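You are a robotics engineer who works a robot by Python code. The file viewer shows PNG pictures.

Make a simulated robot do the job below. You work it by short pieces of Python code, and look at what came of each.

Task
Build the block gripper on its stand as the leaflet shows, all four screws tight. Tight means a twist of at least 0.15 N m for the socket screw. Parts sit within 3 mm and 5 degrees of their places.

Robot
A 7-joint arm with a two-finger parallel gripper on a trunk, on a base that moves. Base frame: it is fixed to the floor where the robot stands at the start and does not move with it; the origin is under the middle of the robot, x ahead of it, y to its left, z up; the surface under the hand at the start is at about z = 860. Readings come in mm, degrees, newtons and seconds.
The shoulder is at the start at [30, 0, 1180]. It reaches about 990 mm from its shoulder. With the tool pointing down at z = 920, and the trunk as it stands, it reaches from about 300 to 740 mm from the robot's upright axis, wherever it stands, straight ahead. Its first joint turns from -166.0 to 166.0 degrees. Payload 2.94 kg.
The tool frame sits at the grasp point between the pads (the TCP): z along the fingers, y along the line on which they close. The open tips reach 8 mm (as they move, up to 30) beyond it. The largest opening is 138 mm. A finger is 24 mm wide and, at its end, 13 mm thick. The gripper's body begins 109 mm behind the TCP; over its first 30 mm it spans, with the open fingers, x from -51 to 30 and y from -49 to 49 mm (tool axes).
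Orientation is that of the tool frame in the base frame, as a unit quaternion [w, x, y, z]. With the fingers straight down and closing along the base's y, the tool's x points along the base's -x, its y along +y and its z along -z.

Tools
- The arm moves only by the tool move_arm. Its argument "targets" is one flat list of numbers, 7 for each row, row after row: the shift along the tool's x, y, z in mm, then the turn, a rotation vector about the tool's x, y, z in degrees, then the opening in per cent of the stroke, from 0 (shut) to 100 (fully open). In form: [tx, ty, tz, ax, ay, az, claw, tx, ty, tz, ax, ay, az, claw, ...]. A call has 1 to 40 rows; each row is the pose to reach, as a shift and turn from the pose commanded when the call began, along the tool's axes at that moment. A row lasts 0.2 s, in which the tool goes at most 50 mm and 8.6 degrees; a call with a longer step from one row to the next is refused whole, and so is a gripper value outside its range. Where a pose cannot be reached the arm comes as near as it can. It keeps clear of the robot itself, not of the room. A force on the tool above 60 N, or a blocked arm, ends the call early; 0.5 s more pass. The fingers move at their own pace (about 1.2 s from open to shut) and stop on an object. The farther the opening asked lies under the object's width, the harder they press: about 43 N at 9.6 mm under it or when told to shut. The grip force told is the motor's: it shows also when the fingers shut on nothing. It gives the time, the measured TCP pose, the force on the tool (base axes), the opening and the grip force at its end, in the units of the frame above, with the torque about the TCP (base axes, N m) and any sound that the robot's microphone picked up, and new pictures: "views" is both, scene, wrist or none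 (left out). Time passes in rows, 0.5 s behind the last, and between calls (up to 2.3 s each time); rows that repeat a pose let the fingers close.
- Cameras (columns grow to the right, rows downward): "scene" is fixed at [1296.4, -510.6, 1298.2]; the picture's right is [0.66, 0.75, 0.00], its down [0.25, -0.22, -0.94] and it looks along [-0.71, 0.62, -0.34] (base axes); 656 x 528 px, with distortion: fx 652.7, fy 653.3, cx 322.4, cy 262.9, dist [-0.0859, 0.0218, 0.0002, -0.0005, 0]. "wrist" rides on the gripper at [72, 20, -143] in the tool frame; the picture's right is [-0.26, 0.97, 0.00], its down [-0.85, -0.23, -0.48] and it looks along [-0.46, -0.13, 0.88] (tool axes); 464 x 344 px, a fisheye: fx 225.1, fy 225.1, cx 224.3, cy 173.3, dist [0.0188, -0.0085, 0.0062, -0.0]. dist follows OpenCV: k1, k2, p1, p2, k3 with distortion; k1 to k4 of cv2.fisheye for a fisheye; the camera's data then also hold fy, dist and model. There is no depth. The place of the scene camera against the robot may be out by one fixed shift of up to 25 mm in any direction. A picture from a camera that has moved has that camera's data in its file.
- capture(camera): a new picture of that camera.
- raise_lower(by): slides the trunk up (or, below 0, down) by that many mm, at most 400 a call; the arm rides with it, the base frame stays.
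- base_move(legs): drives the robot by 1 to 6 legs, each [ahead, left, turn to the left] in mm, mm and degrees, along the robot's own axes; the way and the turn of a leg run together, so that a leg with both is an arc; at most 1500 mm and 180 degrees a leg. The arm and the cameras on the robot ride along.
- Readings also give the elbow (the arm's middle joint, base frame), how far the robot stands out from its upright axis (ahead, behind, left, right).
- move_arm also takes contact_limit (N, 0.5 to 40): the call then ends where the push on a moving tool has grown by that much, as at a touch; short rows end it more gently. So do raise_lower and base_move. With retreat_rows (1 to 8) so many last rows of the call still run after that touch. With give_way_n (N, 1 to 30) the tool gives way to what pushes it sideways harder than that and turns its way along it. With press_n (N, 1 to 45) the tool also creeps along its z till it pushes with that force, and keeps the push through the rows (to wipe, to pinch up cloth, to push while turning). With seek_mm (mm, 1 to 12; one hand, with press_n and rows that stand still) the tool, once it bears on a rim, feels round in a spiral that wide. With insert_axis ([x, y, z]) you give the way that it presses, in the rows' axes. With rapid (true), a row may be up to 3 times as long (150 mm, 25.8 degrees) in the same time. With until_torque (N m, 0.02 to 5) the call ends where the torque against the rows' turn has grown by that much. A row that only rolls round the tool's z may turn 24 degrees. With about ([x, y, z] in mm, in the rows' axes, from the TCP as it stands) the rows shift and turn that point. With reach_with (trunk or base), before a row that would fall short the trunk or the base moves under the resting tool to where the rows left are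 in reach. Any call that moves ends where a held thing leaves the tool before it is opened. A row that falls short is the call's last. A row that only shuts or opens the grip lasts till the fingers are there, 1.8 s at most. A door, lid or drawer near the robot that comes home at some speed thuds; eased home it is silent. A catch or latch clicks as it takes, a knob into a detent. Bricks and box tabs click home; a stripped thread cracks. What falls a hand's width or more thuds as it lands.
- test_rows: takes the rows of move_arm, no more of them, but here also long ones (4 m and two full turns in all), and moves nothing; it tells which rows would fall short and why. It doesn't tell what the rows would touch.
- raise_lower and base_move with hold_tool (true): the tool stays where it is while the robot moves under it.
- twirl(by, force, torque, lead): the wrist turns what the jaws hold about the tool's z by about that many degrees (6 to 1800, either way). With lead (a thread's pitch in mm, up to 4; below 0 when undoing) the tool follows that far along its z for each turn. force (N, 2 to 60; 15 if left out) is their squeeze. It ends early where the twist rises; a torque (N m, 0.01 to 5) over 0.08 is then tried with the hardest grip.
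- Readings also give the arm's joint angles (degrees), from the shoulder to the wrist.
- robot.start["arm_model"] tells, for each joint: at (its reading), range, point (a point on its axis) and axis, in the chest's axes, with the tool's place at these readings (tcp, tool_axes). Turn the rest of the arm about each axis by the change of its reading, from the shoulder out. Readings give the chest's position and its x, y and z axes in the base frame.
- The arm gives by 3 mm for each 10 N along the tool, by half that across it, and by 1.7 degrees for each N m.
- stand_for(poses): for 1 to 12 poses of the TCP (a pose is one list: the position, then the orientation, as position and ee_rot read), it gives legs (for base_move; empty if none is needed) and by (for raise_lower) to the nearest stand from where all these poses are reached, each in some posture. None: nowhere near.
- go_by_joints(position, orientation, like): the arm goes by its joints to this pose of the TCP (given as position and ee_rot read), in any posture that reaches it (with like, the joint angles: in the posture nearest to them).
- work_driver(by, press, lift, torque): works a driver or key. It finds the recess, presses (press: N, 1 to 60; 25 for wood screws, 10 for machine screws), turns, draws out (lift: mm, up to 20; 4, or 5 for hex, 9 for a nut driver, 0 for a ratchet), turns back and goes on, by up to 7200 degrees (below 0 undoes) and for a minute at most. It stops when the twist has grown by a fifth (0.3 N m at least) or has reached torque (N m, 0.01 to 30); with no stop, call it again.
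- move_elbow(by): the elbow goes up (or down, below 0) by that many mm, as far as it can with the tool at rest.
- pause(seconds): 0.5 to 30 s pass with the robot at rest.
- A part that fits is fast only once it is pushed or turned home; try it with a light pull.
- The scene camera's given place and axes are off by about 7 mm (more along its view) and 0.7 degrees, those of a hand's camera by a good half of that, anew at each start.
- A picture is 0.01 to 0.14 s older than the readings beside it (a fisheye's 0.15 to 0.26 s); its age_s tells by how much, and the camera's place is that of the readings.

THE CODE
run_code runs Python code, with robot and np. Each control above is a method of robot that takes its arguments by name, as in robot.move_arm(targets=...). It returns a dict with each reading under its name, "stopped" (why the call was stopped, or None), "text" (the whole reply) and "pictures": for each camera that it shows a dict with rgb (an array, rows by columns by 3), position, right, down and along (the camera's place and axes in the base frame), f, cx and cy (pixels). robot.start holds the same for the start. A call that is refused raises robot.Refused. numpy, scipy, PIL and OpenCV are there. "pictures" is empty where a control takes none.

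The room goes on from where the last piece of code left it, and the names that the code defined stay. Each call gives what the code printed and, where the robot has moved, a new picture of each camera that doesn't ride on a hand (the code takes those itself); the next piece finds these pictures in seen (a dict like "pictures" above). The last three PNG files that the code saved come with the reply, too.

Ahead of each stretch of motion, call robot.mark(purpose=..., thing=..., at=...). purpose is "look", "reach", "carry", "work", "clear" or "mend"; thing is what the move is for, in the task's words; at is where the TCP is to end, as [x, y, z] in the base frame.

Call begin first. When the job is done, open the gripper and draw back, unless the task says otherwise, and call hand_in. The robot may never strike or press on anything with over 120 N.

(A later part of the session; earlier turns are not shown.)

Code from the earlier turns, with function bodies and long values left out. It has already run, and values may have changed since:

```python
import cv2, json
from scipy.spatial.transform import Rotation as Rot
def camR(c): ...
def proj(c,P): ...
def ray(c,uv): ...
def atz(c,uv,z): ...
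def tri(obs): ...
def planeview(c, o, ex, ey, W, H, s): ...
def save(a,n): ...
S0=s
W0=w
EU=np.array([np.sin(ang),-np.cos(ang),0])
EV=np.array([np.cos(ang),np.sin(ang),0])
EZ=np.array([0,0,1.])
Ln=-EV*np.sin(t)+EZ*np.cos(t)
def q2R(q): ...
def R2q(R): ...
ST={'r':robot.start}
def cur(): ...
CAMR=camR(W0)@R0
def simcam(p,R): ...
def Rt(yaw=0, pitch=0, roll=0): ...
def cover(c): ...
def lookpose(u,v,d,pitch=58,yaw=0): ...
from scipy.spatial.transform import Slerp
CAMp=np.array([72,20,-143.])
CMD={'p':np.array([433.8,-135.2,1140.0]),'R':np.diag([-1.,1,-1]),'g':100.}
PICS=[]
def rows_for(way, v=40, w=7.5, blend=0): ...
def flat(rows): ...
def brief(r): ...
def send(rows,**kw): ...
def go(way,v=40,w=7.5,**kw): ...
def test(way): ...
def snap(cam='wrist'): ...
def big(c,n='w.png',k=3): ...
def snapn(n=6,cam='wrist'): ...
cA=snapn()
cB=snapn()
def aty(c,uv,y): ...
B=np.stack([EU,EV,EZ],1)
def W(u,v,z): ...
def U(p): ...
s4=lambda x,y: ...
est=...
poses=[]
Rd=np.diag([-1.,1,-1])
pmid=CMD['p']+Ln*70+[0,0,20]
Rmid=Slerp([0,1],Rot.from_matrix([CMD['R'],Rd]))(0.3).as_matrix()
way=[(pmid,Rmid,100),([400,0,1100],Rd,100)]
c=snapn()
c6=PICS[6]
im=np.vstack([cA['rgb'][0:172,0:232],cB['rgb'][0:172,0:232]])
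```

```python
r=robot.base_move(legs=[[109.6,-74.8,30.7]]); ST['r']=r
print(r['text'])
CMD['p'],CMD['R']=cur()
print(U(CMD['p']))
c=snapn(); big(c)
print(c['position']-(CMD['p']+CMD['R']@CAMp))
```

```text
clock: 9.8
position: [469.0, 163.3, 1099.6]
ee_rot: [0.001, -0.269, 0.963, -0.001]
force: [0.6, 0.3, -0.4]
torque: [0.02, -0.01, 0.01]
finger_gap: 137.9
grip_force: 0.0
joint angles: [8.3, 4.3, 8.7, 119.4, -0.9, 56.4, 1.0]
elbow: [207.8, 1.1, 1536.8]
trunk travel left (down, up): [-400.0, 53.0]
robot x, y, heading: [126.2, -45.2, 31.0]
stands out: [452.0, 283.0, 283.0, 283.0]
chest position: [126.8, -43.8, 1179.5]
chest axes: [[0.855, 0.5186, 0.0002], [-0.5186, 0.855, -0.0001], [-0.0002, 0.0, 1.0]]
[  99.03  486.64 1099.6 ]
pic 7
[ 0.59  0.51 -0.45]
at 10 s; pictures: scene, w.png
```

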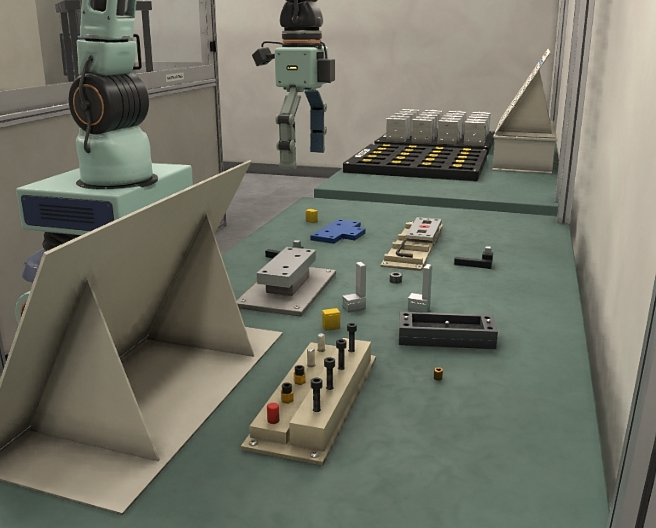

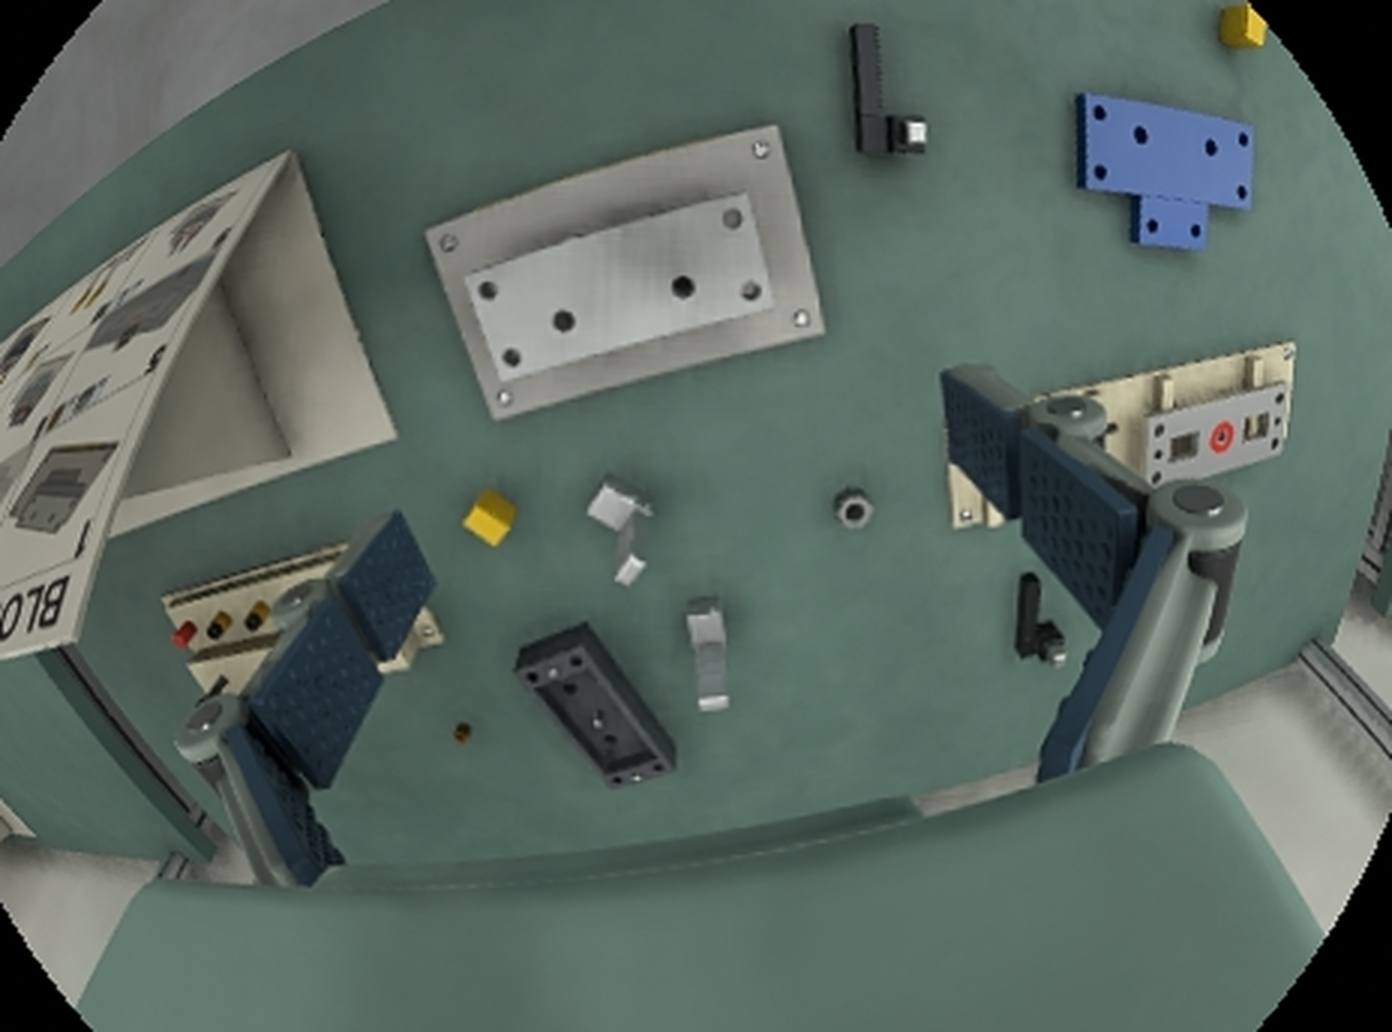

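```python
from scipy.optimize import least_squares
def zoom(c,uv,half=12,k=12,marks=(),gamma=1.0):
    x0,y0=uv[0]-half,uv[1]-half
    M=np.array([[1/k,0,x0],[0,1/k,y0]])
    im=cv2.warpAffine(c['rgb'],M,(int(2*half*k),int(2*half*k)),flags=cv2.INTER_CUBIC|cv2.WARP_INVERSE_MAP)
    if gamma!=1: im=(255*(im/255.)**gamma).astype(np.uint8)
    for m in marks: cv2.drawMarker(im,(int(round((m[0]-x0)*k)),int(round((m[1]-y0)*k))),(255,0,0),cv2.MARKER_CROSS,9,1)
    return im
def blob(c,uv,rad=5,dark=True):
    k=8;uv=np.array(uv,float)
    for it in range(3):
        g=zoom(c,uv,rad*1.5,k).astype(float).mean(2); n=g.shape[0]
        yy,xx=np.mgrid[:n,:n]; rr=np.hypot(xx-n/2,yy-n/2)/k
        bg=np.median(g[(rr>rad)&(rr<rad*1.3)]); d=(bg-g) if dark else (g-bg)
        pk=np.percentile(d[rr<rad],90); wgt=np.clip((d/pk-0.15)/0.35,0,1)*(rr<rad)
        uv=uv+np.array([(wgt*xx).sum(),(wgt*yy).sum()])/wgt.sum()/k-rad*1.5
    return uv
f3=lambda x,y:((x+.5)/3-.5,(y+.5)/3-.5)
OBS={}  # (pic,name)->(uv,sigma)
def add(i,d,conv=f3,refine=None,sig=0.35):
    for n,xy in d.items():
        uv=np.array(conv(*xy))
        if refine: uv=blob(PICS[i],uv,refine)
        OBS[(i,n)]=(uv,sig)
add(7,dict(A=(487,289),B=(511,357),R=(563,321),L=(683,286),C=(732,218),D=(751,290)),refine=5,sig=.25)
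add(6,dict(A=(844,422),B=(885,466),R=(917,417),L=(999,342),C=(1014,267),D=(1050,319)),refine=4.5,sig=.25)
add(0,dict(A=(1032,304),B=(1062,348),R=(1088,305),L=(1149,245),C=(1160,183),D=(1186,229)),refine=4,sig=.25)
add(4,dict(A=(1178,126),B=(1144,167),R=(1202,153),L=(1285,151)),refine=4,sig=.3)
add(5,dict(A=(178,326),B=(259,334),R=(263,308),L=(310,263),C=(279,236),D=(353,244)),conv=s4,sig=.3)
add(7,dict(FR=(448,243),BR=(504,398),FL=(760,149),BL=(801,318),pin=(854,510),e1=(292,150),e2=(397,437),bush=(462,733),b1=(1099,112),b2=(1100,172),b3=(1140,134),b4=(1211,147),b5=(1243,138),b6=(1241,192),b7=(1152,226),b8=(1195,231),cov=(1222,437),tBL=(428,631),kBR=(966,514),hp1=(553,673),hp2=(637,778),hax=(597,721)),sig=.5)
add(6,dict(FR=(758,390),BR=(861,496),FL=(980,186),BL=(1070,310),pin=(1159,439),e1=(553,378),e2=(773,571),bush=(899,778),b1=(1194,8),b2=(1217,60),b7=(1270,80),tBL=(850,713),tFL=(791,665),kBR=(1235,398),kFR=(1207,330),hp1=(986,697),hax=(1022,713)),sig=.5)
add(0,dict(FR=(942,284),BR=(1022,387),FL=(1120,120),pin=(1254,353),e1=(757,260),kFR=(1287,262),kBR=(1309,320)),sig=.5)
add(5,dict(FR=(93,441),BR=(307,467),BL=(434,322),pin=(704,338),e2=(250,569),bush=(873,718),b1=(386,178),b2=(446,186),b3=(428,165),b4=(475,138),b5=(483,122),b6=(539,130),b7=(528,173),b8=(557,156),cov=(818,146),kFR=(660,293),kBR=(795,305),hp1=(744,511),hp2=(1074,523),hax=(908,529)),conv=s4,sig=.5)
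CAL={'w':np.zeros(6),'s':np.zeros(6)}; DP={}; PT={}
def toolpose(c):
    # best raw estimate of the tool pose of a wrist picture: mean of the camera's and the tool's reading
    Rc=camR(c).T@CAMR; Rc=Rot.from_matrix(Rc).as_matrix()
    pm,Rm=c['meas']
    R=Rot.from_matrix([Rc,Rm]).mean().as_matrix()
    return (c['position']-R@CAMp+pm)/2,R
def camof(p,R,w=None):
    w=CAL['w'] if w is None else w
    c=dict(W0); c['position']=p+R@(CAMp+w[:3]); M=CAMR@Rot.from_rotvec(w[3:],degrees=True).as_matrix().T@R.T
    c['right'],c['down'],c['along']=M; return c
def cc(i,w=None,s=None,dp=None):
    c=PICS[i]
    if c['model']=='fisheye':
        if 'tp' not in c: c['tp']=toolpose(c)
        p,R=c['tp']; d=DP.get(i,np.zeros(6)) if dp is None else dp
        o=camof(p+d[:3],Rot.from_rotvec(d[3:],degrees=True).as_matrix()@R,w); o['rgb']=c['rgb']; o['tool']=(p+d[:3],Rot.from_rotvec(d[3:],degrees=True).as_matrix()@R); return o
    s=CAL['s'] if s is None else s
    o=dict(c); o['position']=c['position']+s[:3]; M=camR(c)@Rot.from_rotvec(s[3:],degrees=True).as_matrix().T; o['right'],o['down'],o['along']=M; return o
CAMR=Rot.from_matrix(CAMR).as_matrix()
EXTRA=[]
def BA(verbose=True):
    names=sorted({n for i,n in OBS if sum(1 for j,m in OBS if m==n)>1}); ids=sorted({i for i,n in OBS if PICS[i]['model']=='fisheye'})
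    for n in names:
        if n not in PT: PT[n]=tri([(cc(i),OBS[(i,m)][0]) for i,m in OBS if m==n])[0]
    x0=np.concatenate([CAL['w'],CAL['s']]+[DP.get(i,np.zeros(6)) for i in ids]+[PT[n] for n in names])
    by={}
    for (i,n),(uv,sg) in OBS.items():
        if n in names: by.setdefault(i,[]).append((names.index(n),uv,sg))
    by={i:(np.array([a[0] for a in v]),np.array([a[1] for a in v]),np.array([a[2] for a in v])) for i,v in by.items()}
    def res(x,det=False):
        w,s=x[:6],x[6:12];dps=x[12:12+6*len(ids)].reshape(-1,6);P=x[12+6*len(ids):].reshape(-1,3)
        out=[w/[2.5,2.5,2.5,.3,.3,.3],s/[14,14,14,.5,.5,.5],(dps/[.6,.6,.6,.1,.1,.1]).ravel()]
        for i,(ix,uv,sg) in by.items():
            e=proj(cc(i,w,s,dps[ids.index(i)] if i in ids else None),P[ix])-uv
            if det: print(i,'rms',np.sqrt((e**2).mean()).round(2),[(names[j],e[k].round(1)) for k,j in enumerate(ix) if np.abs(e[k]).max()>2.2*sg[k]],dps[ids.index(i)] if i in ids else '')
            out.append((e/sg[:,None]).ravel())
        for fn in EXTRA: out.append(np.atleast_1d(fn(w,dict(zip(names,P)))))
        return np.concatenate(out)
    sol=least_squares(res,x0,loss='soft_l1',f_scale=2.0); x=sol.x
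    CAL['w'],CAL['s']=x[:6].copy(),x[6:12].copy()
    for k,i in enumerate(ids): DP[i]=x[12+6*k:18+6*k].copy()
    for k,n in enumerate(names): PT[n]=x[12+6*len(ids)+3*k:][:3].copy()
    sd=np.sqrt(np.diag(np.linalg.inv(sol.jac.T@sol.jac)))
    if verbose: res(x,True)
    print('w',CAL['w'],'sd',sd[:6]); print('s',CAL['s'])
    return names
for n in BA(): print(n,U(PT[n]))
```

```text
7 rms 0.17 [] [-0.31  0.41 -0.04  0.03  0.01 -0.06]
6 rms 0.54 [('hp1', array([-2.8, -1.3]))] [ 0.85 -0.69 -0.04 -0.05 -0.04  0.05]
0 rms 0.21 [] [-0.7   0.25 -0.02  0.03  0.06  0.03]
4 rms 0.05 [] [ 0.2  -0.01  0.1   0.01 -0.01 -0.02]
5 rms 0.22 [] 
w [-5.12  0.48  4.25  0.01 -0.08 -0.04] sd [1.4  1.71 1.5  0.15 0.21 0.2 ]
s [  9.03 -13.91  -0.94  -0.31   0.04  -0.06]
A [178.66 443.94 914.34]
B [178.2  479.83 914.54]
BL [ 29.1  508.17 869.9 ]
BR [204.88 509.7  869.57]
C [ 56.9  442.67 914.66]
D [ 56.38 478.76 914.36]
FL [ 30.58 412.49 869.67]
FR [205.65 414.35 868.81]
L [ 87.42 468.93 914.42]
R [147.34 469.71 914.3 ]
b1 [-173.86  416.53  871.4 ]
b2 [-168.48  452.21  871.33]
b3 [-203.27  430.84  871.17]
b4 [-263.37  440.31  870.74]
b5 [-295.54  434.96  870.7 ]
b6 [-289.46  470.92  870.74]
b7 [-205.52  488.07  871.1 ]
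b8 [-243.36  494.35  870.57]
bush [345.58 760.96 870.29]
cov [-262.65  638.37  884.12]
e1 [283.84 324.66 860.42]
e2 [284.14 515.7  861.44]
hax [224.83 755.37 885.36]
hp1 [237.75 696.87 891.29]
hp2 [213.1  815.25 891.1 ]
kBR [-59.07 662.03 863.75]
kFR [-57.27 596.95 864.43]
pin [ 18.12 633.65 871.57]
tBL [329.34 661.04 863.12]
at 10 s; pictures: none, as the robot has not moved
```

```python
ct=camof(np.zeros(3),np.eye(3)); ct0=camof(np.zeros(3),np.eye(3),np.zeros(6))
tips=np.array([[12,69,8],[-12,69,8],[12,-69,8],[-12,-69,8.]])
print(proj(ct,tips),proj(ct0,tips))
c=PICS[2]
a=zoom(c,(325,145),35,10,list(proj(ct,tips)),0.7);b=zoom(c,(125,190),35,10,list(proj(ct,tips)),0.7)
for im,o in((a,(290,110)),(b,(90,155))):
    for m in proj(ct0,tips): cv2.drawMarker(im,(int((m[0]-o[0])*10),int((m[1]-o[1])*10)),(0,255,0),cv2.MARKER_CROSS,9,1)
save(np.hstack([a,b]),'a.png')
save(np.hstack([zoom(PICS[6],(260,245),35,10),zoom(PICS[5],(315,345),35,10)]),'b.png')
```

```text
[[311.4  124.15]
 [314.51 154.35]
 [131.52 169.26]
 [143.92 194.33]] [[310.84 129.19]
 [313.79 158.12]
 [136.59 172.51]
 [148.51 196.7 ]]
at 10 s; pictures: a.png, b.png
```

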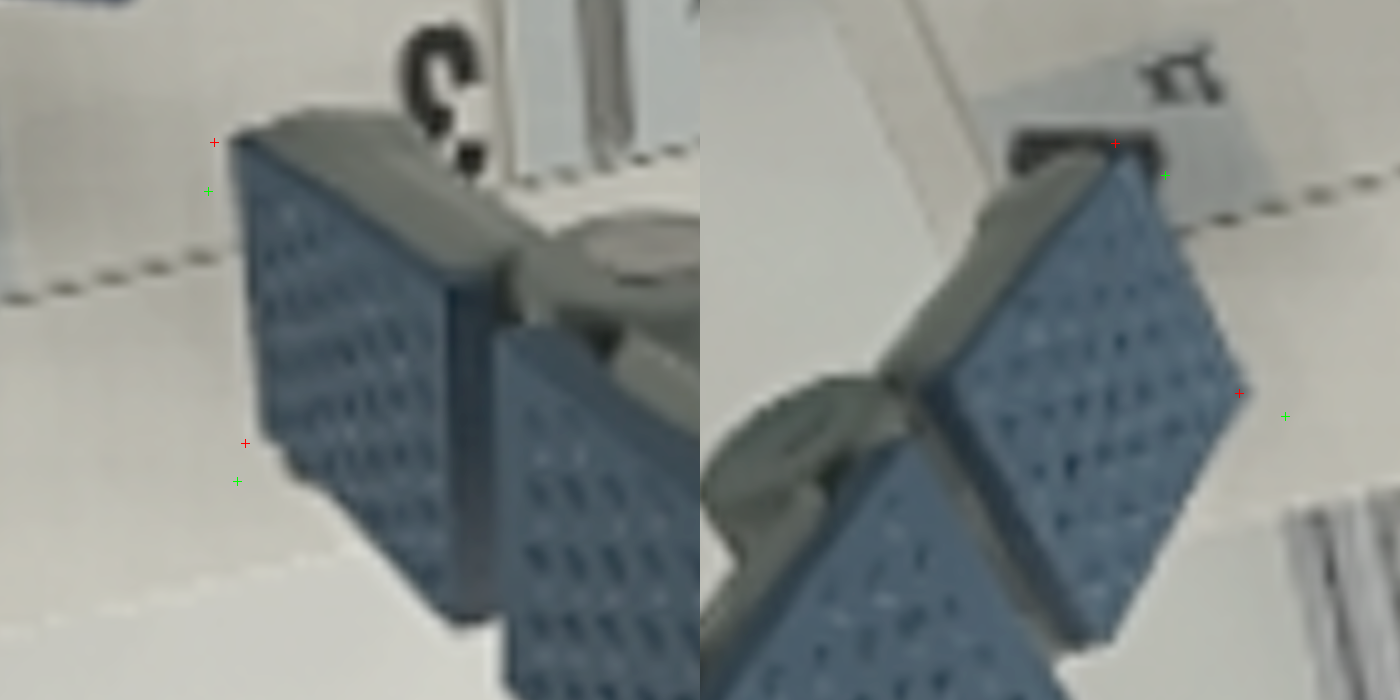

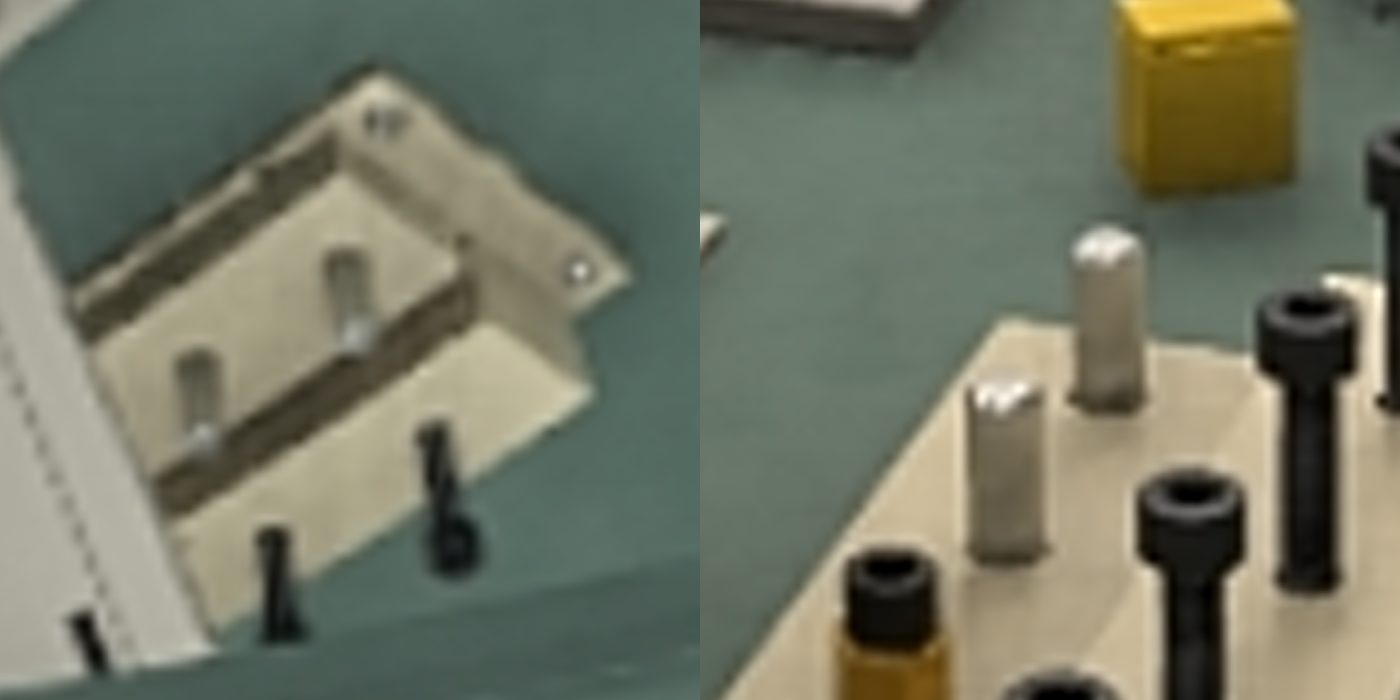

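```python
tipuv=np.array([(313.0,123.7),(316.3,154.0),(133.3,169.3),(145.2,194.3)])
EXTRA[:]=[lambda w,P:((proj(camof(np.zeros(3),np.eye(3),w),tips)-tipuv)/0.5).ravel()]
I=lambda x,y:(x,y)
del OBS[(6,'hp1')]
add(6,dict(d1t=(260.6,243.6),d1b=(259.3,236.6),d2t=(245.3,254.0),d2b=(244.6,246.6),s1b=(268.3,253.5),s2b=(252.2,264.0)),conv=I,sig=.5)
add(5,dict(d1t=(320.8,334.0),d1b=(320.7,350.0),d2t=(310.4,349.2),d2b=(310.8,364.9),s2b=(340.8,367.8)),conv=I,sig=.5)
add(5,dict(s1b=(526,642),tFR=(132,1011),tBR=(377,1058)),conv=s4,sig=.5)
for n in BA(): 
    if n[0] in 'dsRLe' : print(n,U(PT[n]))
print(U(tri([(cc(5),(250,161)),(cc(7),f3(76,643))])[0]))
```

```text
7 rms 0.18 [] [-0.35  0.35  0.    0.02  0.02 -0.07]
6 rms 0.25 [] [ 1.01 -0.62  0.01 -0.04 -0.07  0.07]
0 rms 0.21 [] [-0.66  0.26 -0.03  0.02  0.06  0.02]
4 rms 0.05 [] [ 0.12 -0.01  0.03  0.   -0.01 -0.02]
5 rms 0.16 [] 
w [-4.89 -0.95  4.21 -0.05 -0.11  0.03] sd [0.58 0.51 0.49 0.14 0.2  0.12]
s [  8.95 -16.31  -2.77  -0.26   0.14  -0.13]
L [ 88.55 468.69 914.74]
R [148.46 469.41 914.54]
d1b [358.17 601.26 880.17]
d1t [356.74 600.81 903.63]
d2b [402.75 601.96 880.29]
d2t [402.64 601.71 903.28]
e1 [284.77 324.24 860.34]
e2 [285.32 515.27 861.49]
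s1b [372.47 648.43 894.32]
s2b [423.35 649.24 894.78]
[ 287.79  475.28 1121.42]
at 10 s; pictures: none, as the robot has not moved
```

```python
from math import comb
# align the bench frame with the stand
d=(PT['A']+PT['B']+PT['R']*0.5)-(PT['C']+PT['D']+PT['L']*0.5); ang=np.arctan2(d[0],-d[1]); print(np.degrees(ang))
EU=np.array([np.sin(ang),-np.cos(ang),0]); EV=np.array([np.cos(ang),np.sin(ang),0]); B=np.stack([EU,EV,EZ],1)
G=lambda mm:100*mm/138.
def flow_rows(ctrl,R1=None,g1=None,v=42,w=7.8,rf=(0,1),gf=(0,1),start=None):
    p0,R0,g0=start if start else (CMD['p'],CMD['R'],CMD['g'])
    R1=R0 if R1 is None else R1; g1=g0 if g1 is None else g1
    P=np.array([p0]+[np.asarray(c,float) for c in ctrl]); n=len(P)-1
    t=np.linspace(0,1,400); C=sum(comb(n,i)*((1-t)**(n-i)*t**i)[:,None]*P[i] for i in range(n+1))
    s=np.r_[0,np.cumsum(np.linalg.norm(np.diff(C,axis=0),axis=1))]; Ltot=s[-1]; s=s/max(Ltot,1e-9)
    rv=Rot.from_matrix(R0.T@R1).as_rotvec() if not isinstance(R1,tuple) else None
    def at(f):
        p=np.array([np.interp(f,s,C[:,k]) for k in range(3)]) if Ltot>1e-6 else p0
        fr=np.clip((f-rf[0])/(rf[1]-rf[0]),0,1); fg=np.clip((f-gf[0])/(gf[1]-gf[0]),0,1)
        return p,R0@Rot.from_rotvec(rv*fr).as_matrix(),g0+(g1-g0)*fg
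    ff=np.linspace(0,1,401); fr=np.clip((ff-rf[0])/(rf[1]-rf[0]),0,1)
    cost=np.maximum(np.diff(ff)*Ltot/v,np.diff(fr)*np.degrees(np.linalg.norm(rv))/w); T=np.r_[0,np.cumsum(cost)]
    tot=T[-1]
    if tot<1e-9: return [at(1.)]
    N=int(np.ceil(tot+(1.4 if tot>1 else 0))); wts=np.ones(N)
    if N>=3: wts[0]=.55; wts[-1]=.3; wts[-2]=min(wts[-2],.75)
    cs=np.cumsum(wts)/wts.sum()*tot
    return [at(np.interp(x,T,ff)) for x in cs]
def run(rows,**kw):
    while rows:
        r=send(rows[:40],**kw); rows=rows[40:]
        if r['stopped']: break
    return r
def flow(ctrl,R1=None,g1=None,v=42,w=7.8,rf=(0,1),gf=(0,1),**kw): return run(flow_rows(ctrl,R1,g1,v,w,rf,gf),**kw)
def mark(pu,th,p): robot.mark(purpose=pu,thing=th,at=[float(x) for x in p])
def trows(rows): print(robot.test_rows(targets=flat(rows[:40]))['text'])
for n in ['d1t','d2t','R','L','A','B','C','D']: print(n,U(PT[n]))
d1=(PT['d1t']+PT['d1b'])/2; u,v,_=U(d1)
rows=flow_rows([W(130,v+15,1090),W(u,v+5,1050),W(u,v,968)],Rt(0),G(30))
trows(rows); print([U(r[0]).round(0) for r in rows])
```

```text
31.21540990176056
d1t [362.13 597.58 903.63]
d2t [408.04 598.07 903.28]
R [152.68 468.06 914.54]
L [ 92.76 467.87 914.74]
A [183.74 441.98 914.52]
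B [183.64 477.87 914.74]
C [ 61.99 441.93 915.01]
D [ 61.84 478.02 914.72]
every row is in reach
[array([ 110.,  507., 1098.]), array([ 133.,  540., 1092.]), array([ 165.,  564., 1084.]), array([ 201.,  580., 1074.]), array([ 239.,  590., 1062.]), array([ 276.,  597., 1048.]), array([ 313.,  600., 1030.]), array([ 345.,  600., 1006.]), array([361., 599., 980.]), array([363., 598., 968.])]
at 10 s; pictures: scene
```

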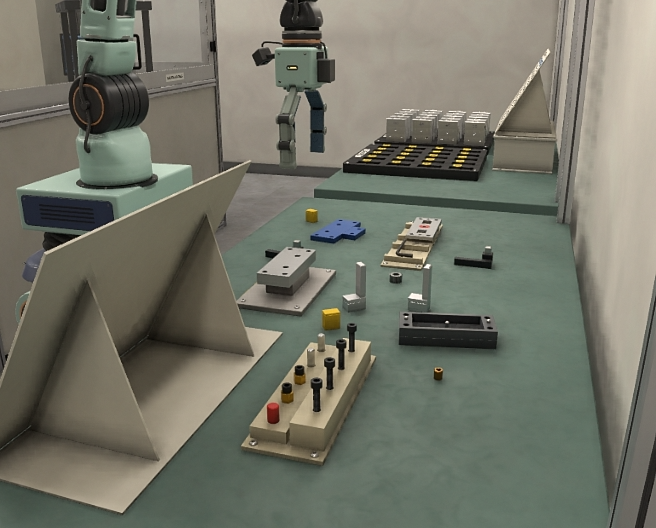

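```python
mark('reach','dowel pin',W(u,v,915))
run(rows)
c=snapn(); big(c); s=snapn(4,'scene')
save(zoom(s,(330,300),70,8),'a.png')
```

```text
t 12.1 pos [701.4  -0.5 968.8] d [2.1 0.  0.8] dR [ 0.22  0.06 -0.  ] F [0.8, -0.8, 0.3] T [0.03, -0.02, 0.02] gap 30.5 0.1 | stop: None
    joints allow a turn about the tool's z of: [240.0, -180.0]
pic 8
pic 9
at 12 s; pictures: scene, w.png, a.png
```

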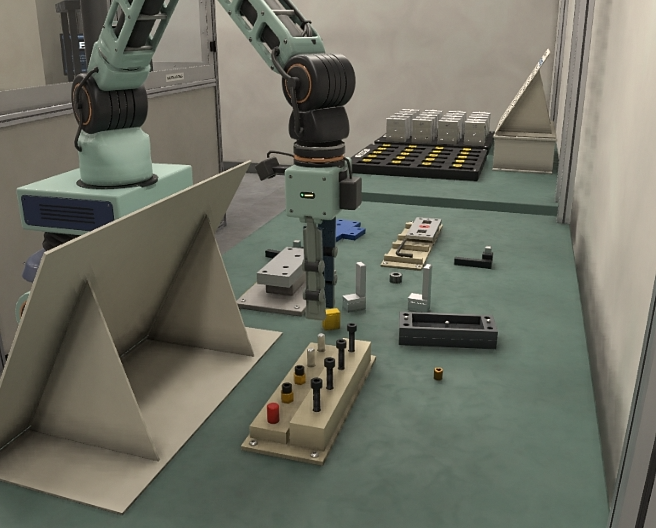

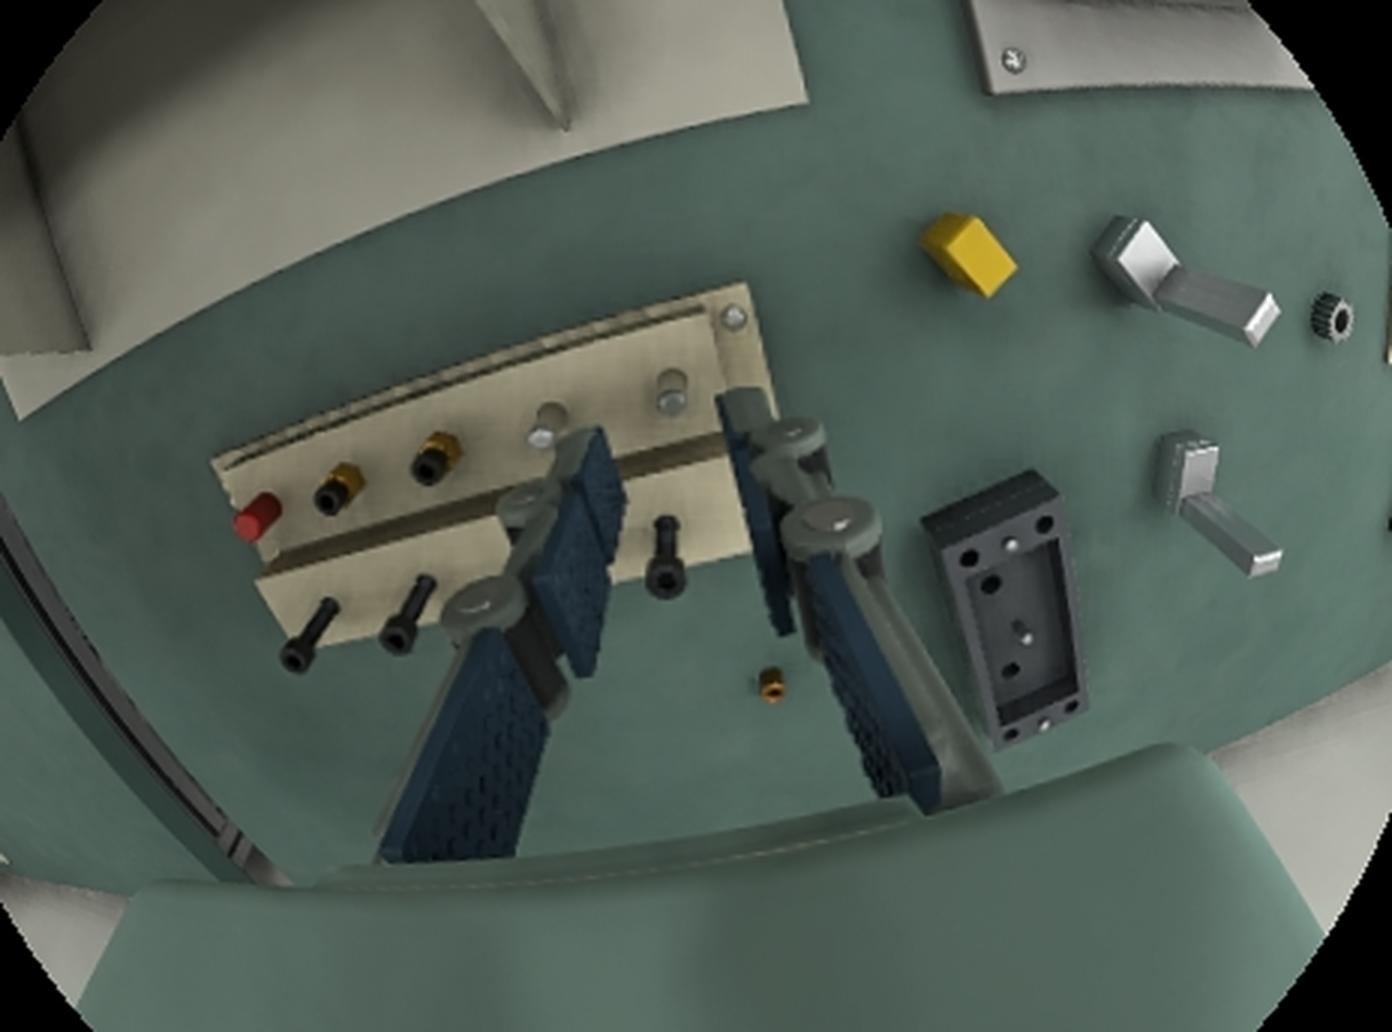

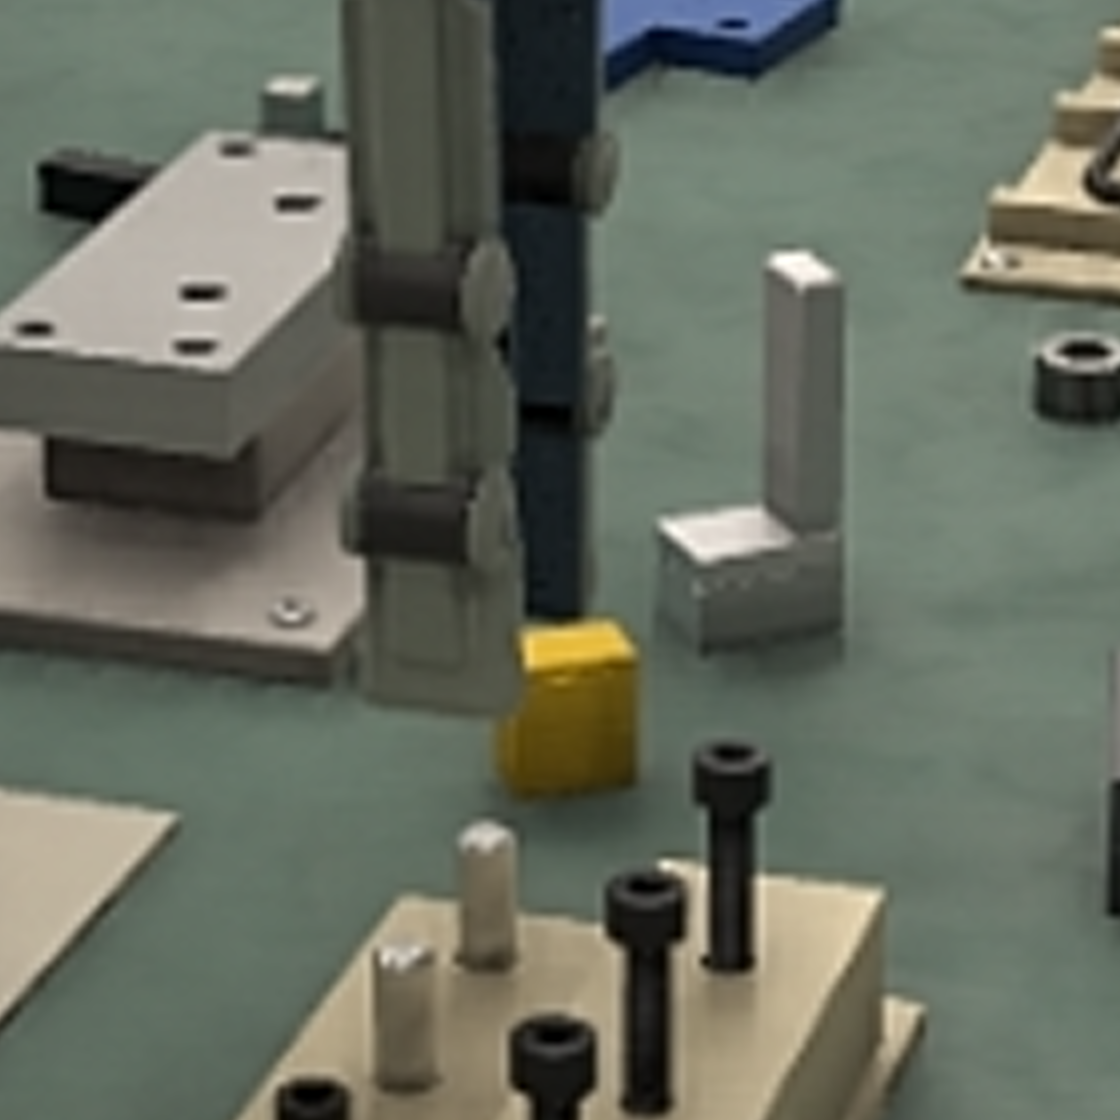

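```python
def zg(c,uv,half=25,k=14,marks=(),gamma=0.8,step=10):
    im=zoom(c,uv,half,k,marks,gamma).copy(); x0,y0=uv[0]-half,uv[1]-half
    for x in range(int(np.ceil(x0/step))*step,int(x0+2*half)+1,step):
        X=int(round((x-x0)*k)); cv2.line(im,(X,0),(X,8),(255,255,0),1); cv2.putText(im,str(x),(X+2,20),0,0.45,(255,255,0),1)
    for y in range(int(np.ceil(y0/step))*step,int(y0+2*half)+1,step):
        Y=int(round((y-y0)*k)); cv2.line(im,(0,Y),(8,Y),(255,255,0),1); cv2.putText(im,str(y),(10,Y+4),0,0.45,(255,255,0),1)
    return im
def top(c,u,v,z,hu=60,hv=None,k=8,marks=(),gamma=0.8,step=10,lines=()):
    if isinstance(c,int): c=cc(c)
    hv=hv or hu
    im=planeview(c,W(u,v,z),EU,-EV,int(2*hu*k),int(2*hv*k),k); im=(255*(im/255.)**gamma).astype(np.uint8)
    X=lambda a:int(round((a-u+hu)*k)); Y=lambda b:int(round((v+hv-b)*k))
    for a in range(int(np.ceil((u-hu)/step))*step,int(u+hu)+1,step):
        cv2.line(im,(X(a),0),(X(a),8),(255,255,0),1); cv2.putText(im,str(a),(X(a)+2,20),0,0.45,(255,255,0),1)
    for b in range(int(np.ceil((v-hv)/step))*step,int(v+hv)+1,step):
        cv2.line(im,(0,Y(b)),(8,Y(b)),(255,255,0),1); cv2.putText(im,str(b),(10,Y(b)+4),0,0.45,(255,255,0),1)
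    for m in marks:
        cv2.drawMarker(im,(X(m[0]),Y(m[1])),(255,0,0),cv2.MARKER_CROSS,9,1)
        if len(m)>2 and m[2]<50: cv2.circle(im,(X(m[0]),Y(m[1])),int(round(m[2]*k)),(255,0,0),1)
    for L in lines: cv2.polylines(im,[np.array([(X(a[0]),Y(a[1])) for a in L],np.int32)],True,(255,0,0),1)
    return im
c=cc(8)
mk=[proj(c,PT[n]) for n in PT]
save(zg(c,(210,150),50,13,mk),'a.png')
save(zg(c,(335,205),55,12,mk,0.6),'b.png')
save(zg(c,(118,180),55,12,mk,0.7),'c.png')
```

```text
at 12 s; pictures: a.png, b.png, c.png
```

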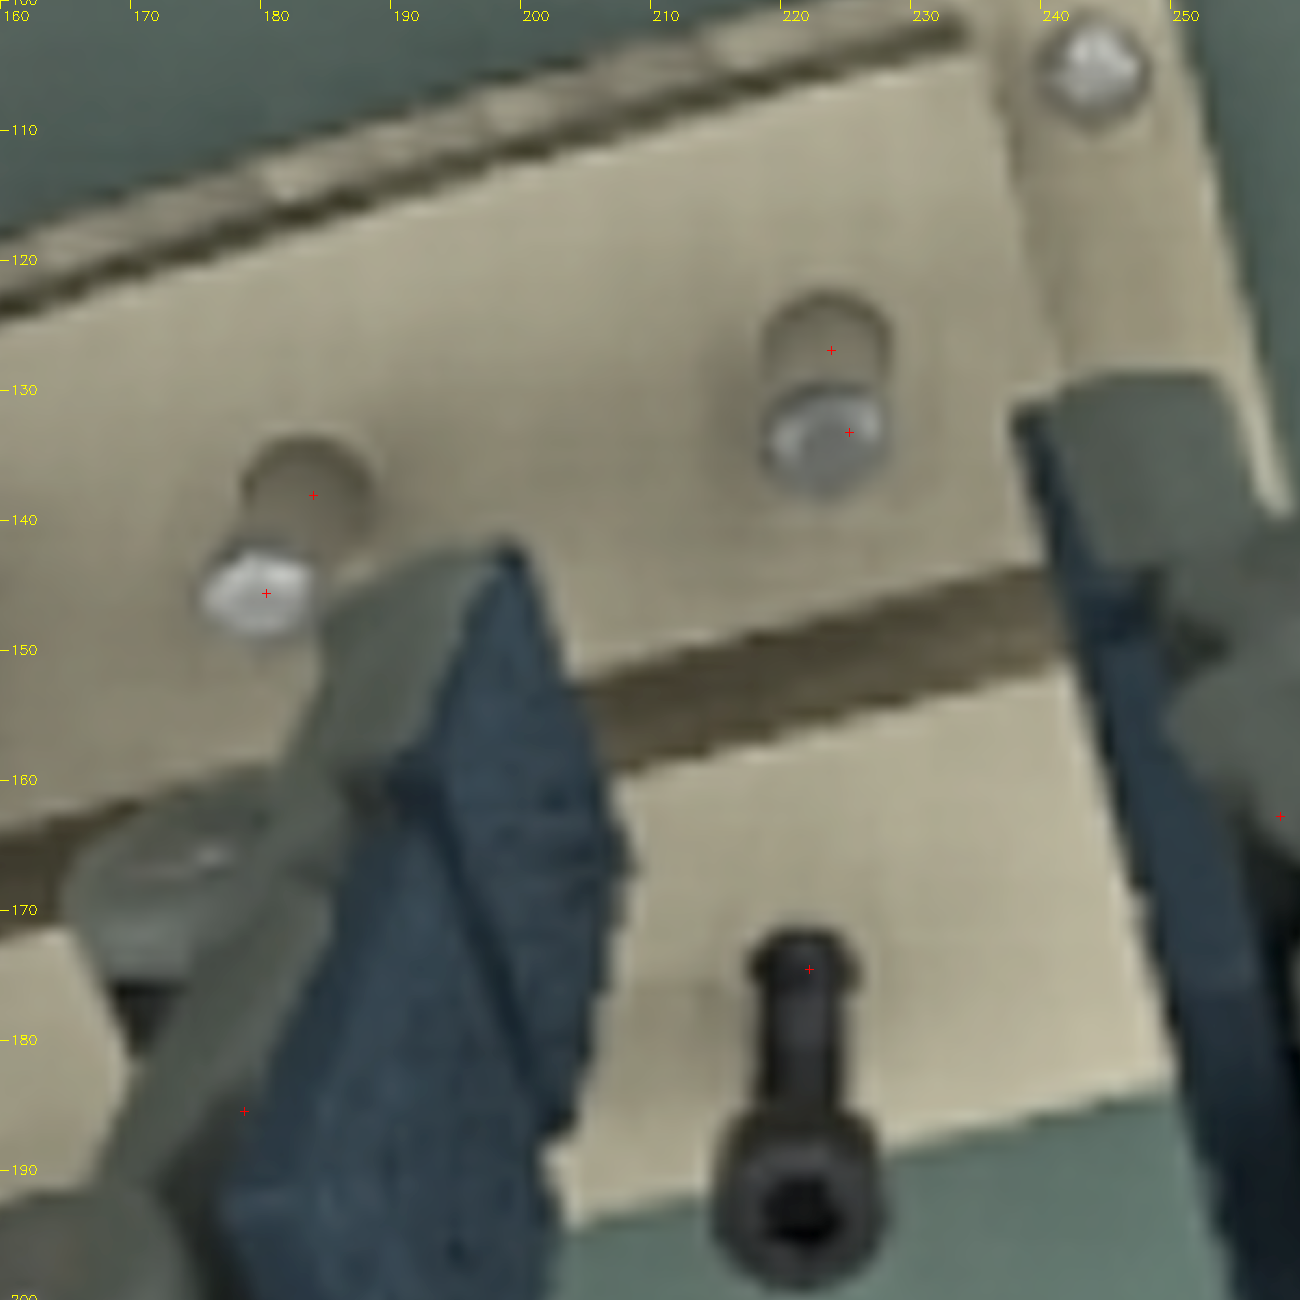

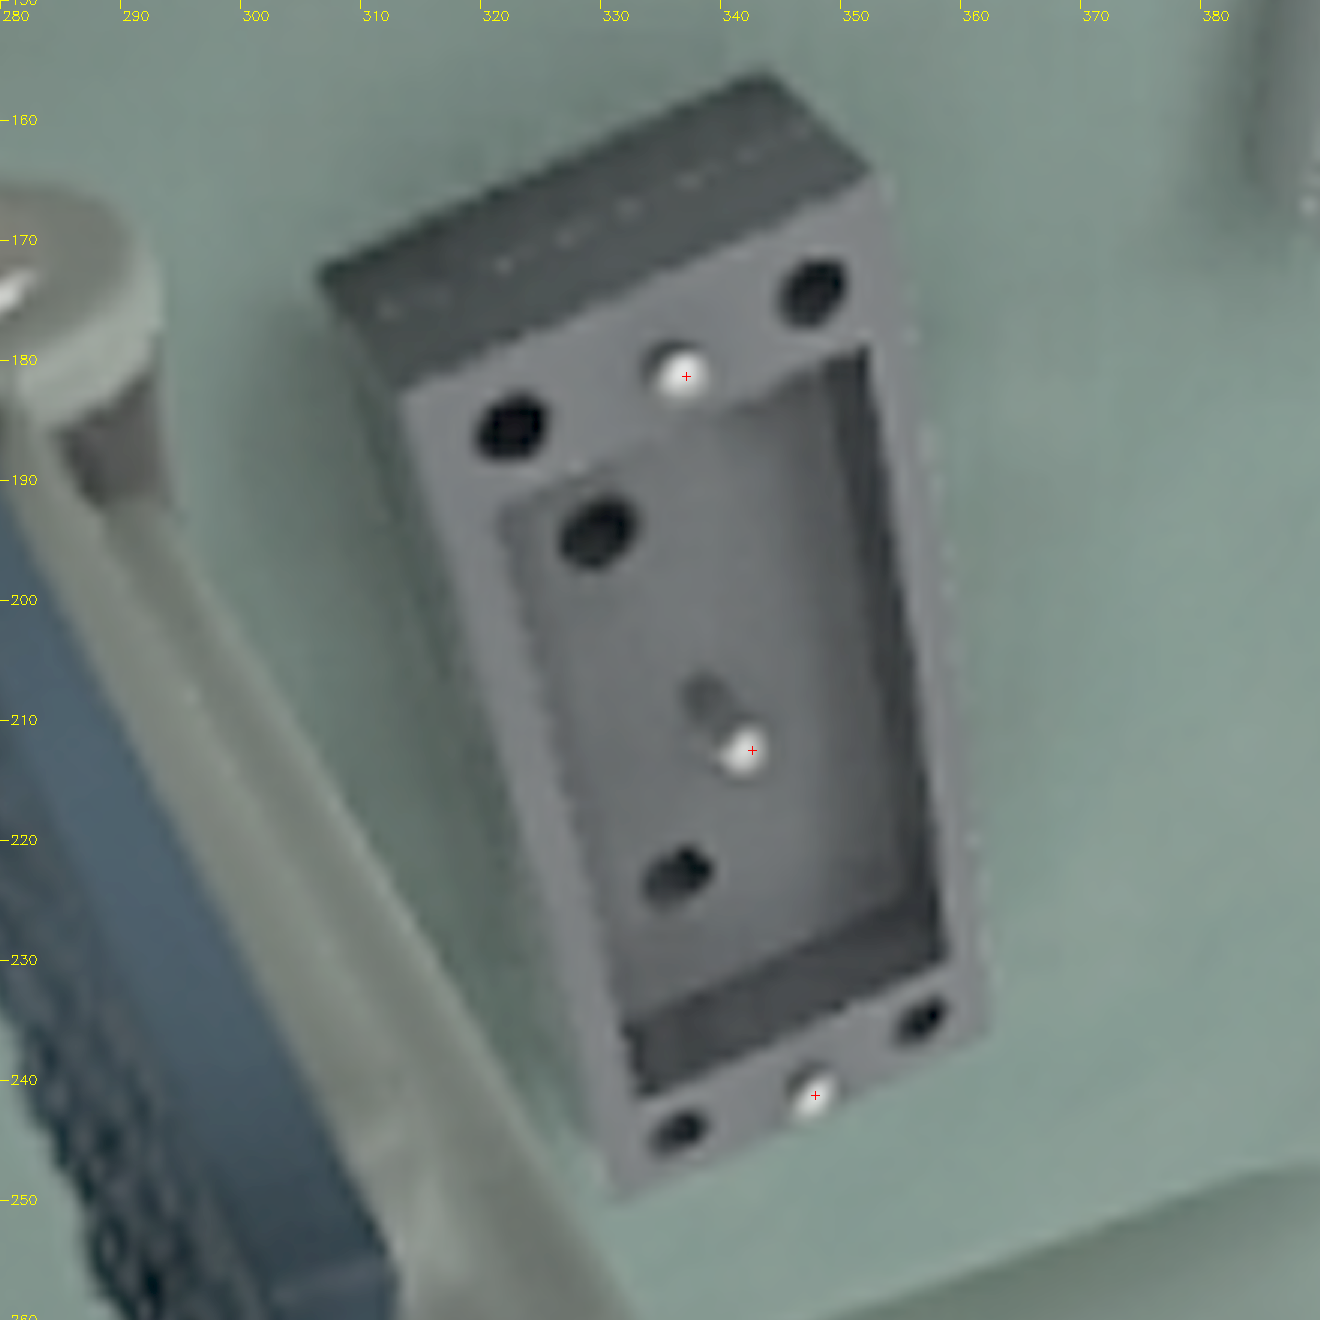

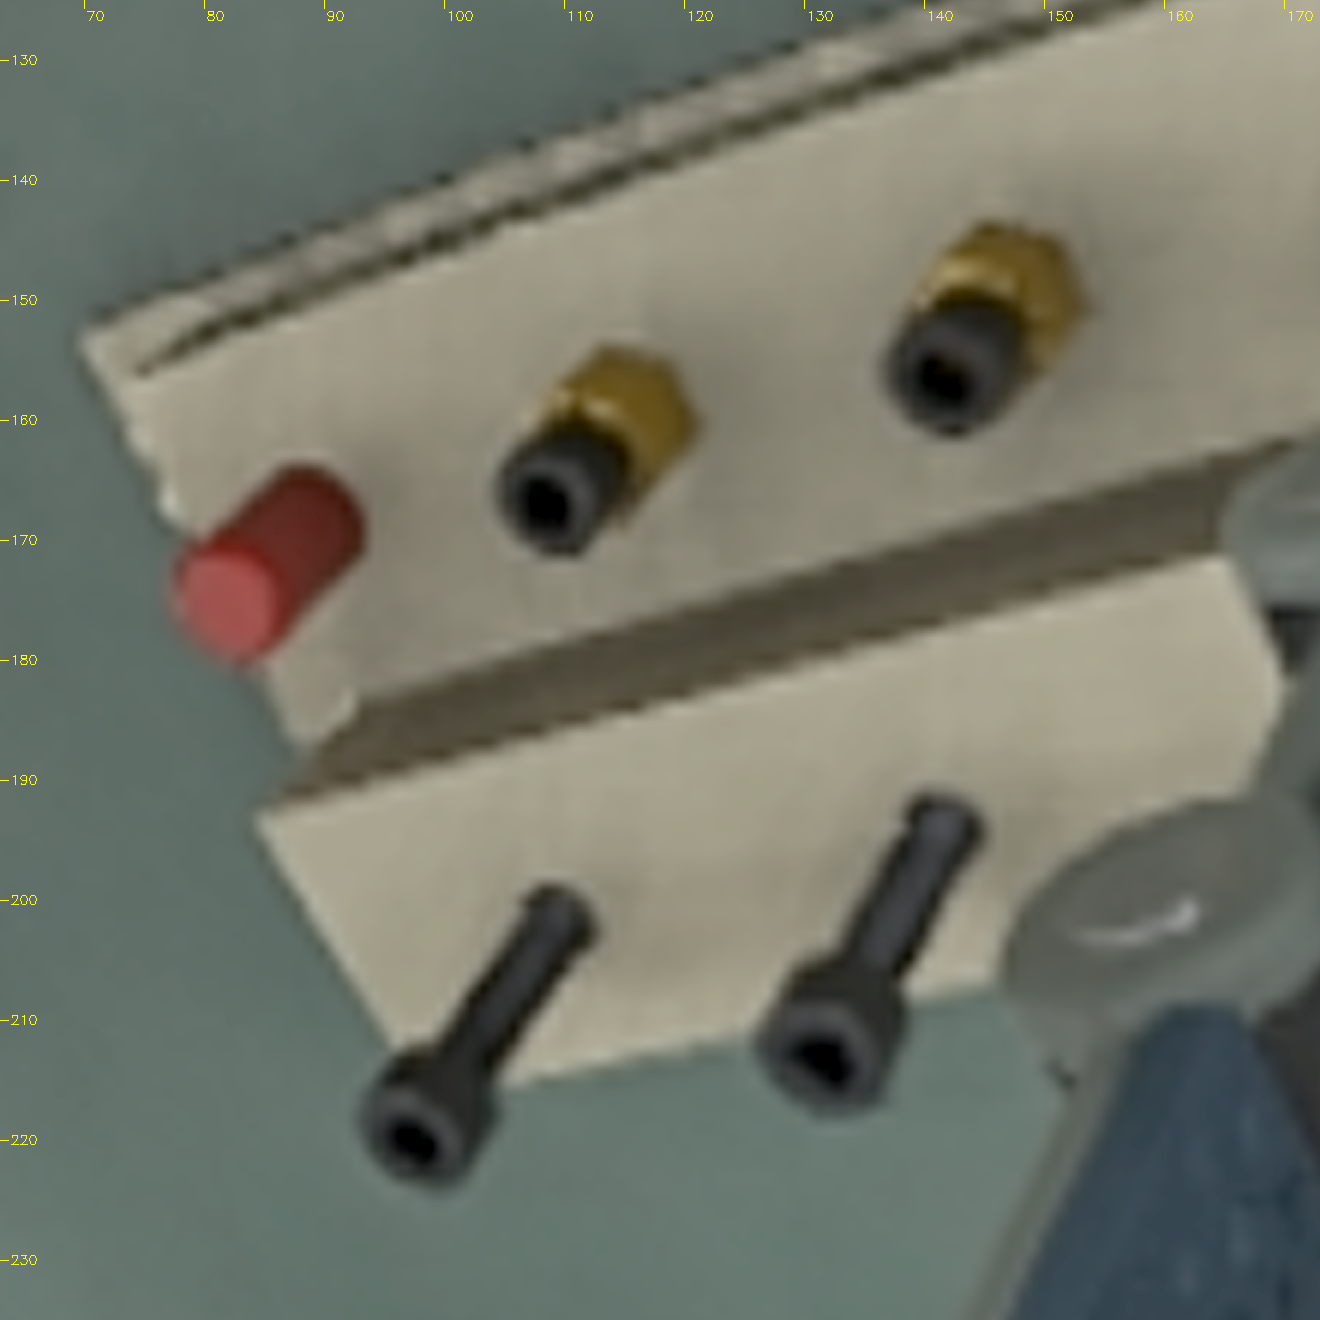

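```python
add(8,dict(d1t=(223.4,134.0),d1b=(223.6,127.0),d2t=(179.8,145.6),d2b=(183.7,138.3),s1b=(221.8,174.6),s1t=(221.6,193.0),s3t=(131.7,212.8),s3b=(141.5,194.5),s4t=(97.4,220.0),s4b=(109.6,202.0),f1t=(141.6,156.3),f2t=(108.5,167.0),capt=(81.7,175.4),tFL=(244.2,105.6),hp1=(336.8,181.3),hp2=(347.8,241.3),hax=(341.9,212.7),h1=(322.6,185.7),h2=(347.7,174.4),h3=(336.4,244.3),h4=(356.6,235.0),hd1=(329.8,194.3),hd2=(336.4,223.2)),conv=I,sig=.3)
add(8,dict(BR=(1013,60),e2=(808,101),bush=(772,691),pin=(1341,320)),sig=.5)
add(5,dict(s1t=(351.5,324.0),s2t=(340.75,340.5),s3t=(329.1,358.6),f1t=(299.0,366.5)),conv=I,sig=.3)
add(5,dict(s4t=(387,762),f2t=(267,779),capt=(212,860),s3b=(439,792),s4b=(387,881),h1=(744,539),h2=(743,498),h3=(1080,552),h4=(1068,511)),conv=s4,sig=.4)
add(7,dict(h1=(532,677),h2=(576,661),h3=(616,780),h4=(657,768),hd1=(570,687),hd2=(611,738)),sig=.5)
for k in [(6,'d1t'),(6,'d1b'),(6,'d2t'),(6,'d2b')]: OBS[k]=(OBS[k][0],0.9)
for n in BA(): print(n,U(PT[n]).round(1),end='; ')
ct=camof(np.zeros(3),np.eye(3))
def atx(c,uv,x):
    d=ray(c,uv)[0]; return c['position']+d*(x-c['position'][0])/d[0]
print();print(atx(ct,(199.6,141.6),12),atx(ct,(237.6,131.3),12),atx(ct,(209,165.5),-12))
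print(U(cc(8)['tool'][0]),U(CMD['p']))
```

```text
7 rms 0.22 [] [-0.12  0.57 -0.06  0.04  0.02 -0.07]
6 rms 0.27 [] [ 0.99 -0.83  0.03 -0.04 -0.11  0.07]
0 rms 0.21 [] [-0.51 -0.04 -0.06  0.    0.04  0.01]
4 rms 0.06 [] [ 0.24 -0.2  -0.31 -0.05 -0.02 -0.03]
5 rms 0.18 [] 
8 rms 0.14 [] [-0.46  0.46  0.42  0.01  0.08 -0.02]
w [-5.13 -0.89  3.99 -0.04 -0.    0.04] sd [0.48 0.45 0.46 0.12 0.15 0.1 ]
s [  9.9  -18.3   -3.37  -0.16   0.08  -0.15]
A [183.9 442.  913.7]; B [183.8 477.9 913.9]; BL [ 34.7 507.8 869.4]; BR [211.3 508.  868. ]; C [ 61.9 442.  914.1]; D [ 61.7 478.1 913.9]; FL [ 35.1 412.  869.2]; FR [210.6 412.  867.9]; L [ 92.7 468.  913.9]; R [152.8 468.1 913.7]; b1 [-169.6  418.1  871.3]; b2 [-163.8  453.8  871.2]; b3 [-198.8  432.9  871.2]; b4 [-258.8  443.   871. ]; b5 [-291.   438.   871.1]; b6 [-284.4  473.9  871.1]; b7 [-200.5  490.1  871.1]; b8 [-238.1  496.9  870.8]; bush [356.4 758.2 870.1]; capt [543.  598.4 898.9]; cov [-255.7  641.2  884.4]; d1b [363.4 598.1 878.9]; d1t [363.5 597.9 903. ]; d2b [408.4 598.5 879.1]; d2t [408.4 598.  902.1]; e1 [287.9 321.3 859.9]; e2 [290.7 513.  860.3]; f1t [453.1 598.1 900.2]; f2t [498.4 598.4 900.1]; h1 [263.3 697.2 886.3]; h2 [227.8 690.2 886.6]; h3 [239.8 816.7 886.7]; h4 [204.2 809.8 886.6]; hax [233.5 753.4 884.7]; hd1 [247.1 726.1 870.9]; hd2 [235.1 785.7 870.9]; hp1 [245.1 693.8 889.7]; hp2 [221.5 813.3 890.3]; kBR [-51.9 662.8 863.5]; kFR [-50.9 597.7 864.2]; pin [ 25.1 633.8 871.1]; s1b [378.3 645.3 893.3]; s1t [378.  644.7 930.9]; s2b [429.8 645.7 893.8]; s3b [478.9 645.9 893.1]; s3t [477.6 644.8 931. ]; s4b [529.1 645.9 892.7]; s4t [528.5 645.6 930.5]; tBL [336.6 657.2 863. ]; tFL [336.2 584.9 861.1]; 
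[ 12.   -16.09  28.69] [12.   15.04 29.94] [-12.   -15.73  32.36]
[364.24 598.76 969.68] [362.85 597.8  968.  ]
at 12 s; pictures: none, as the robot has not moved
```

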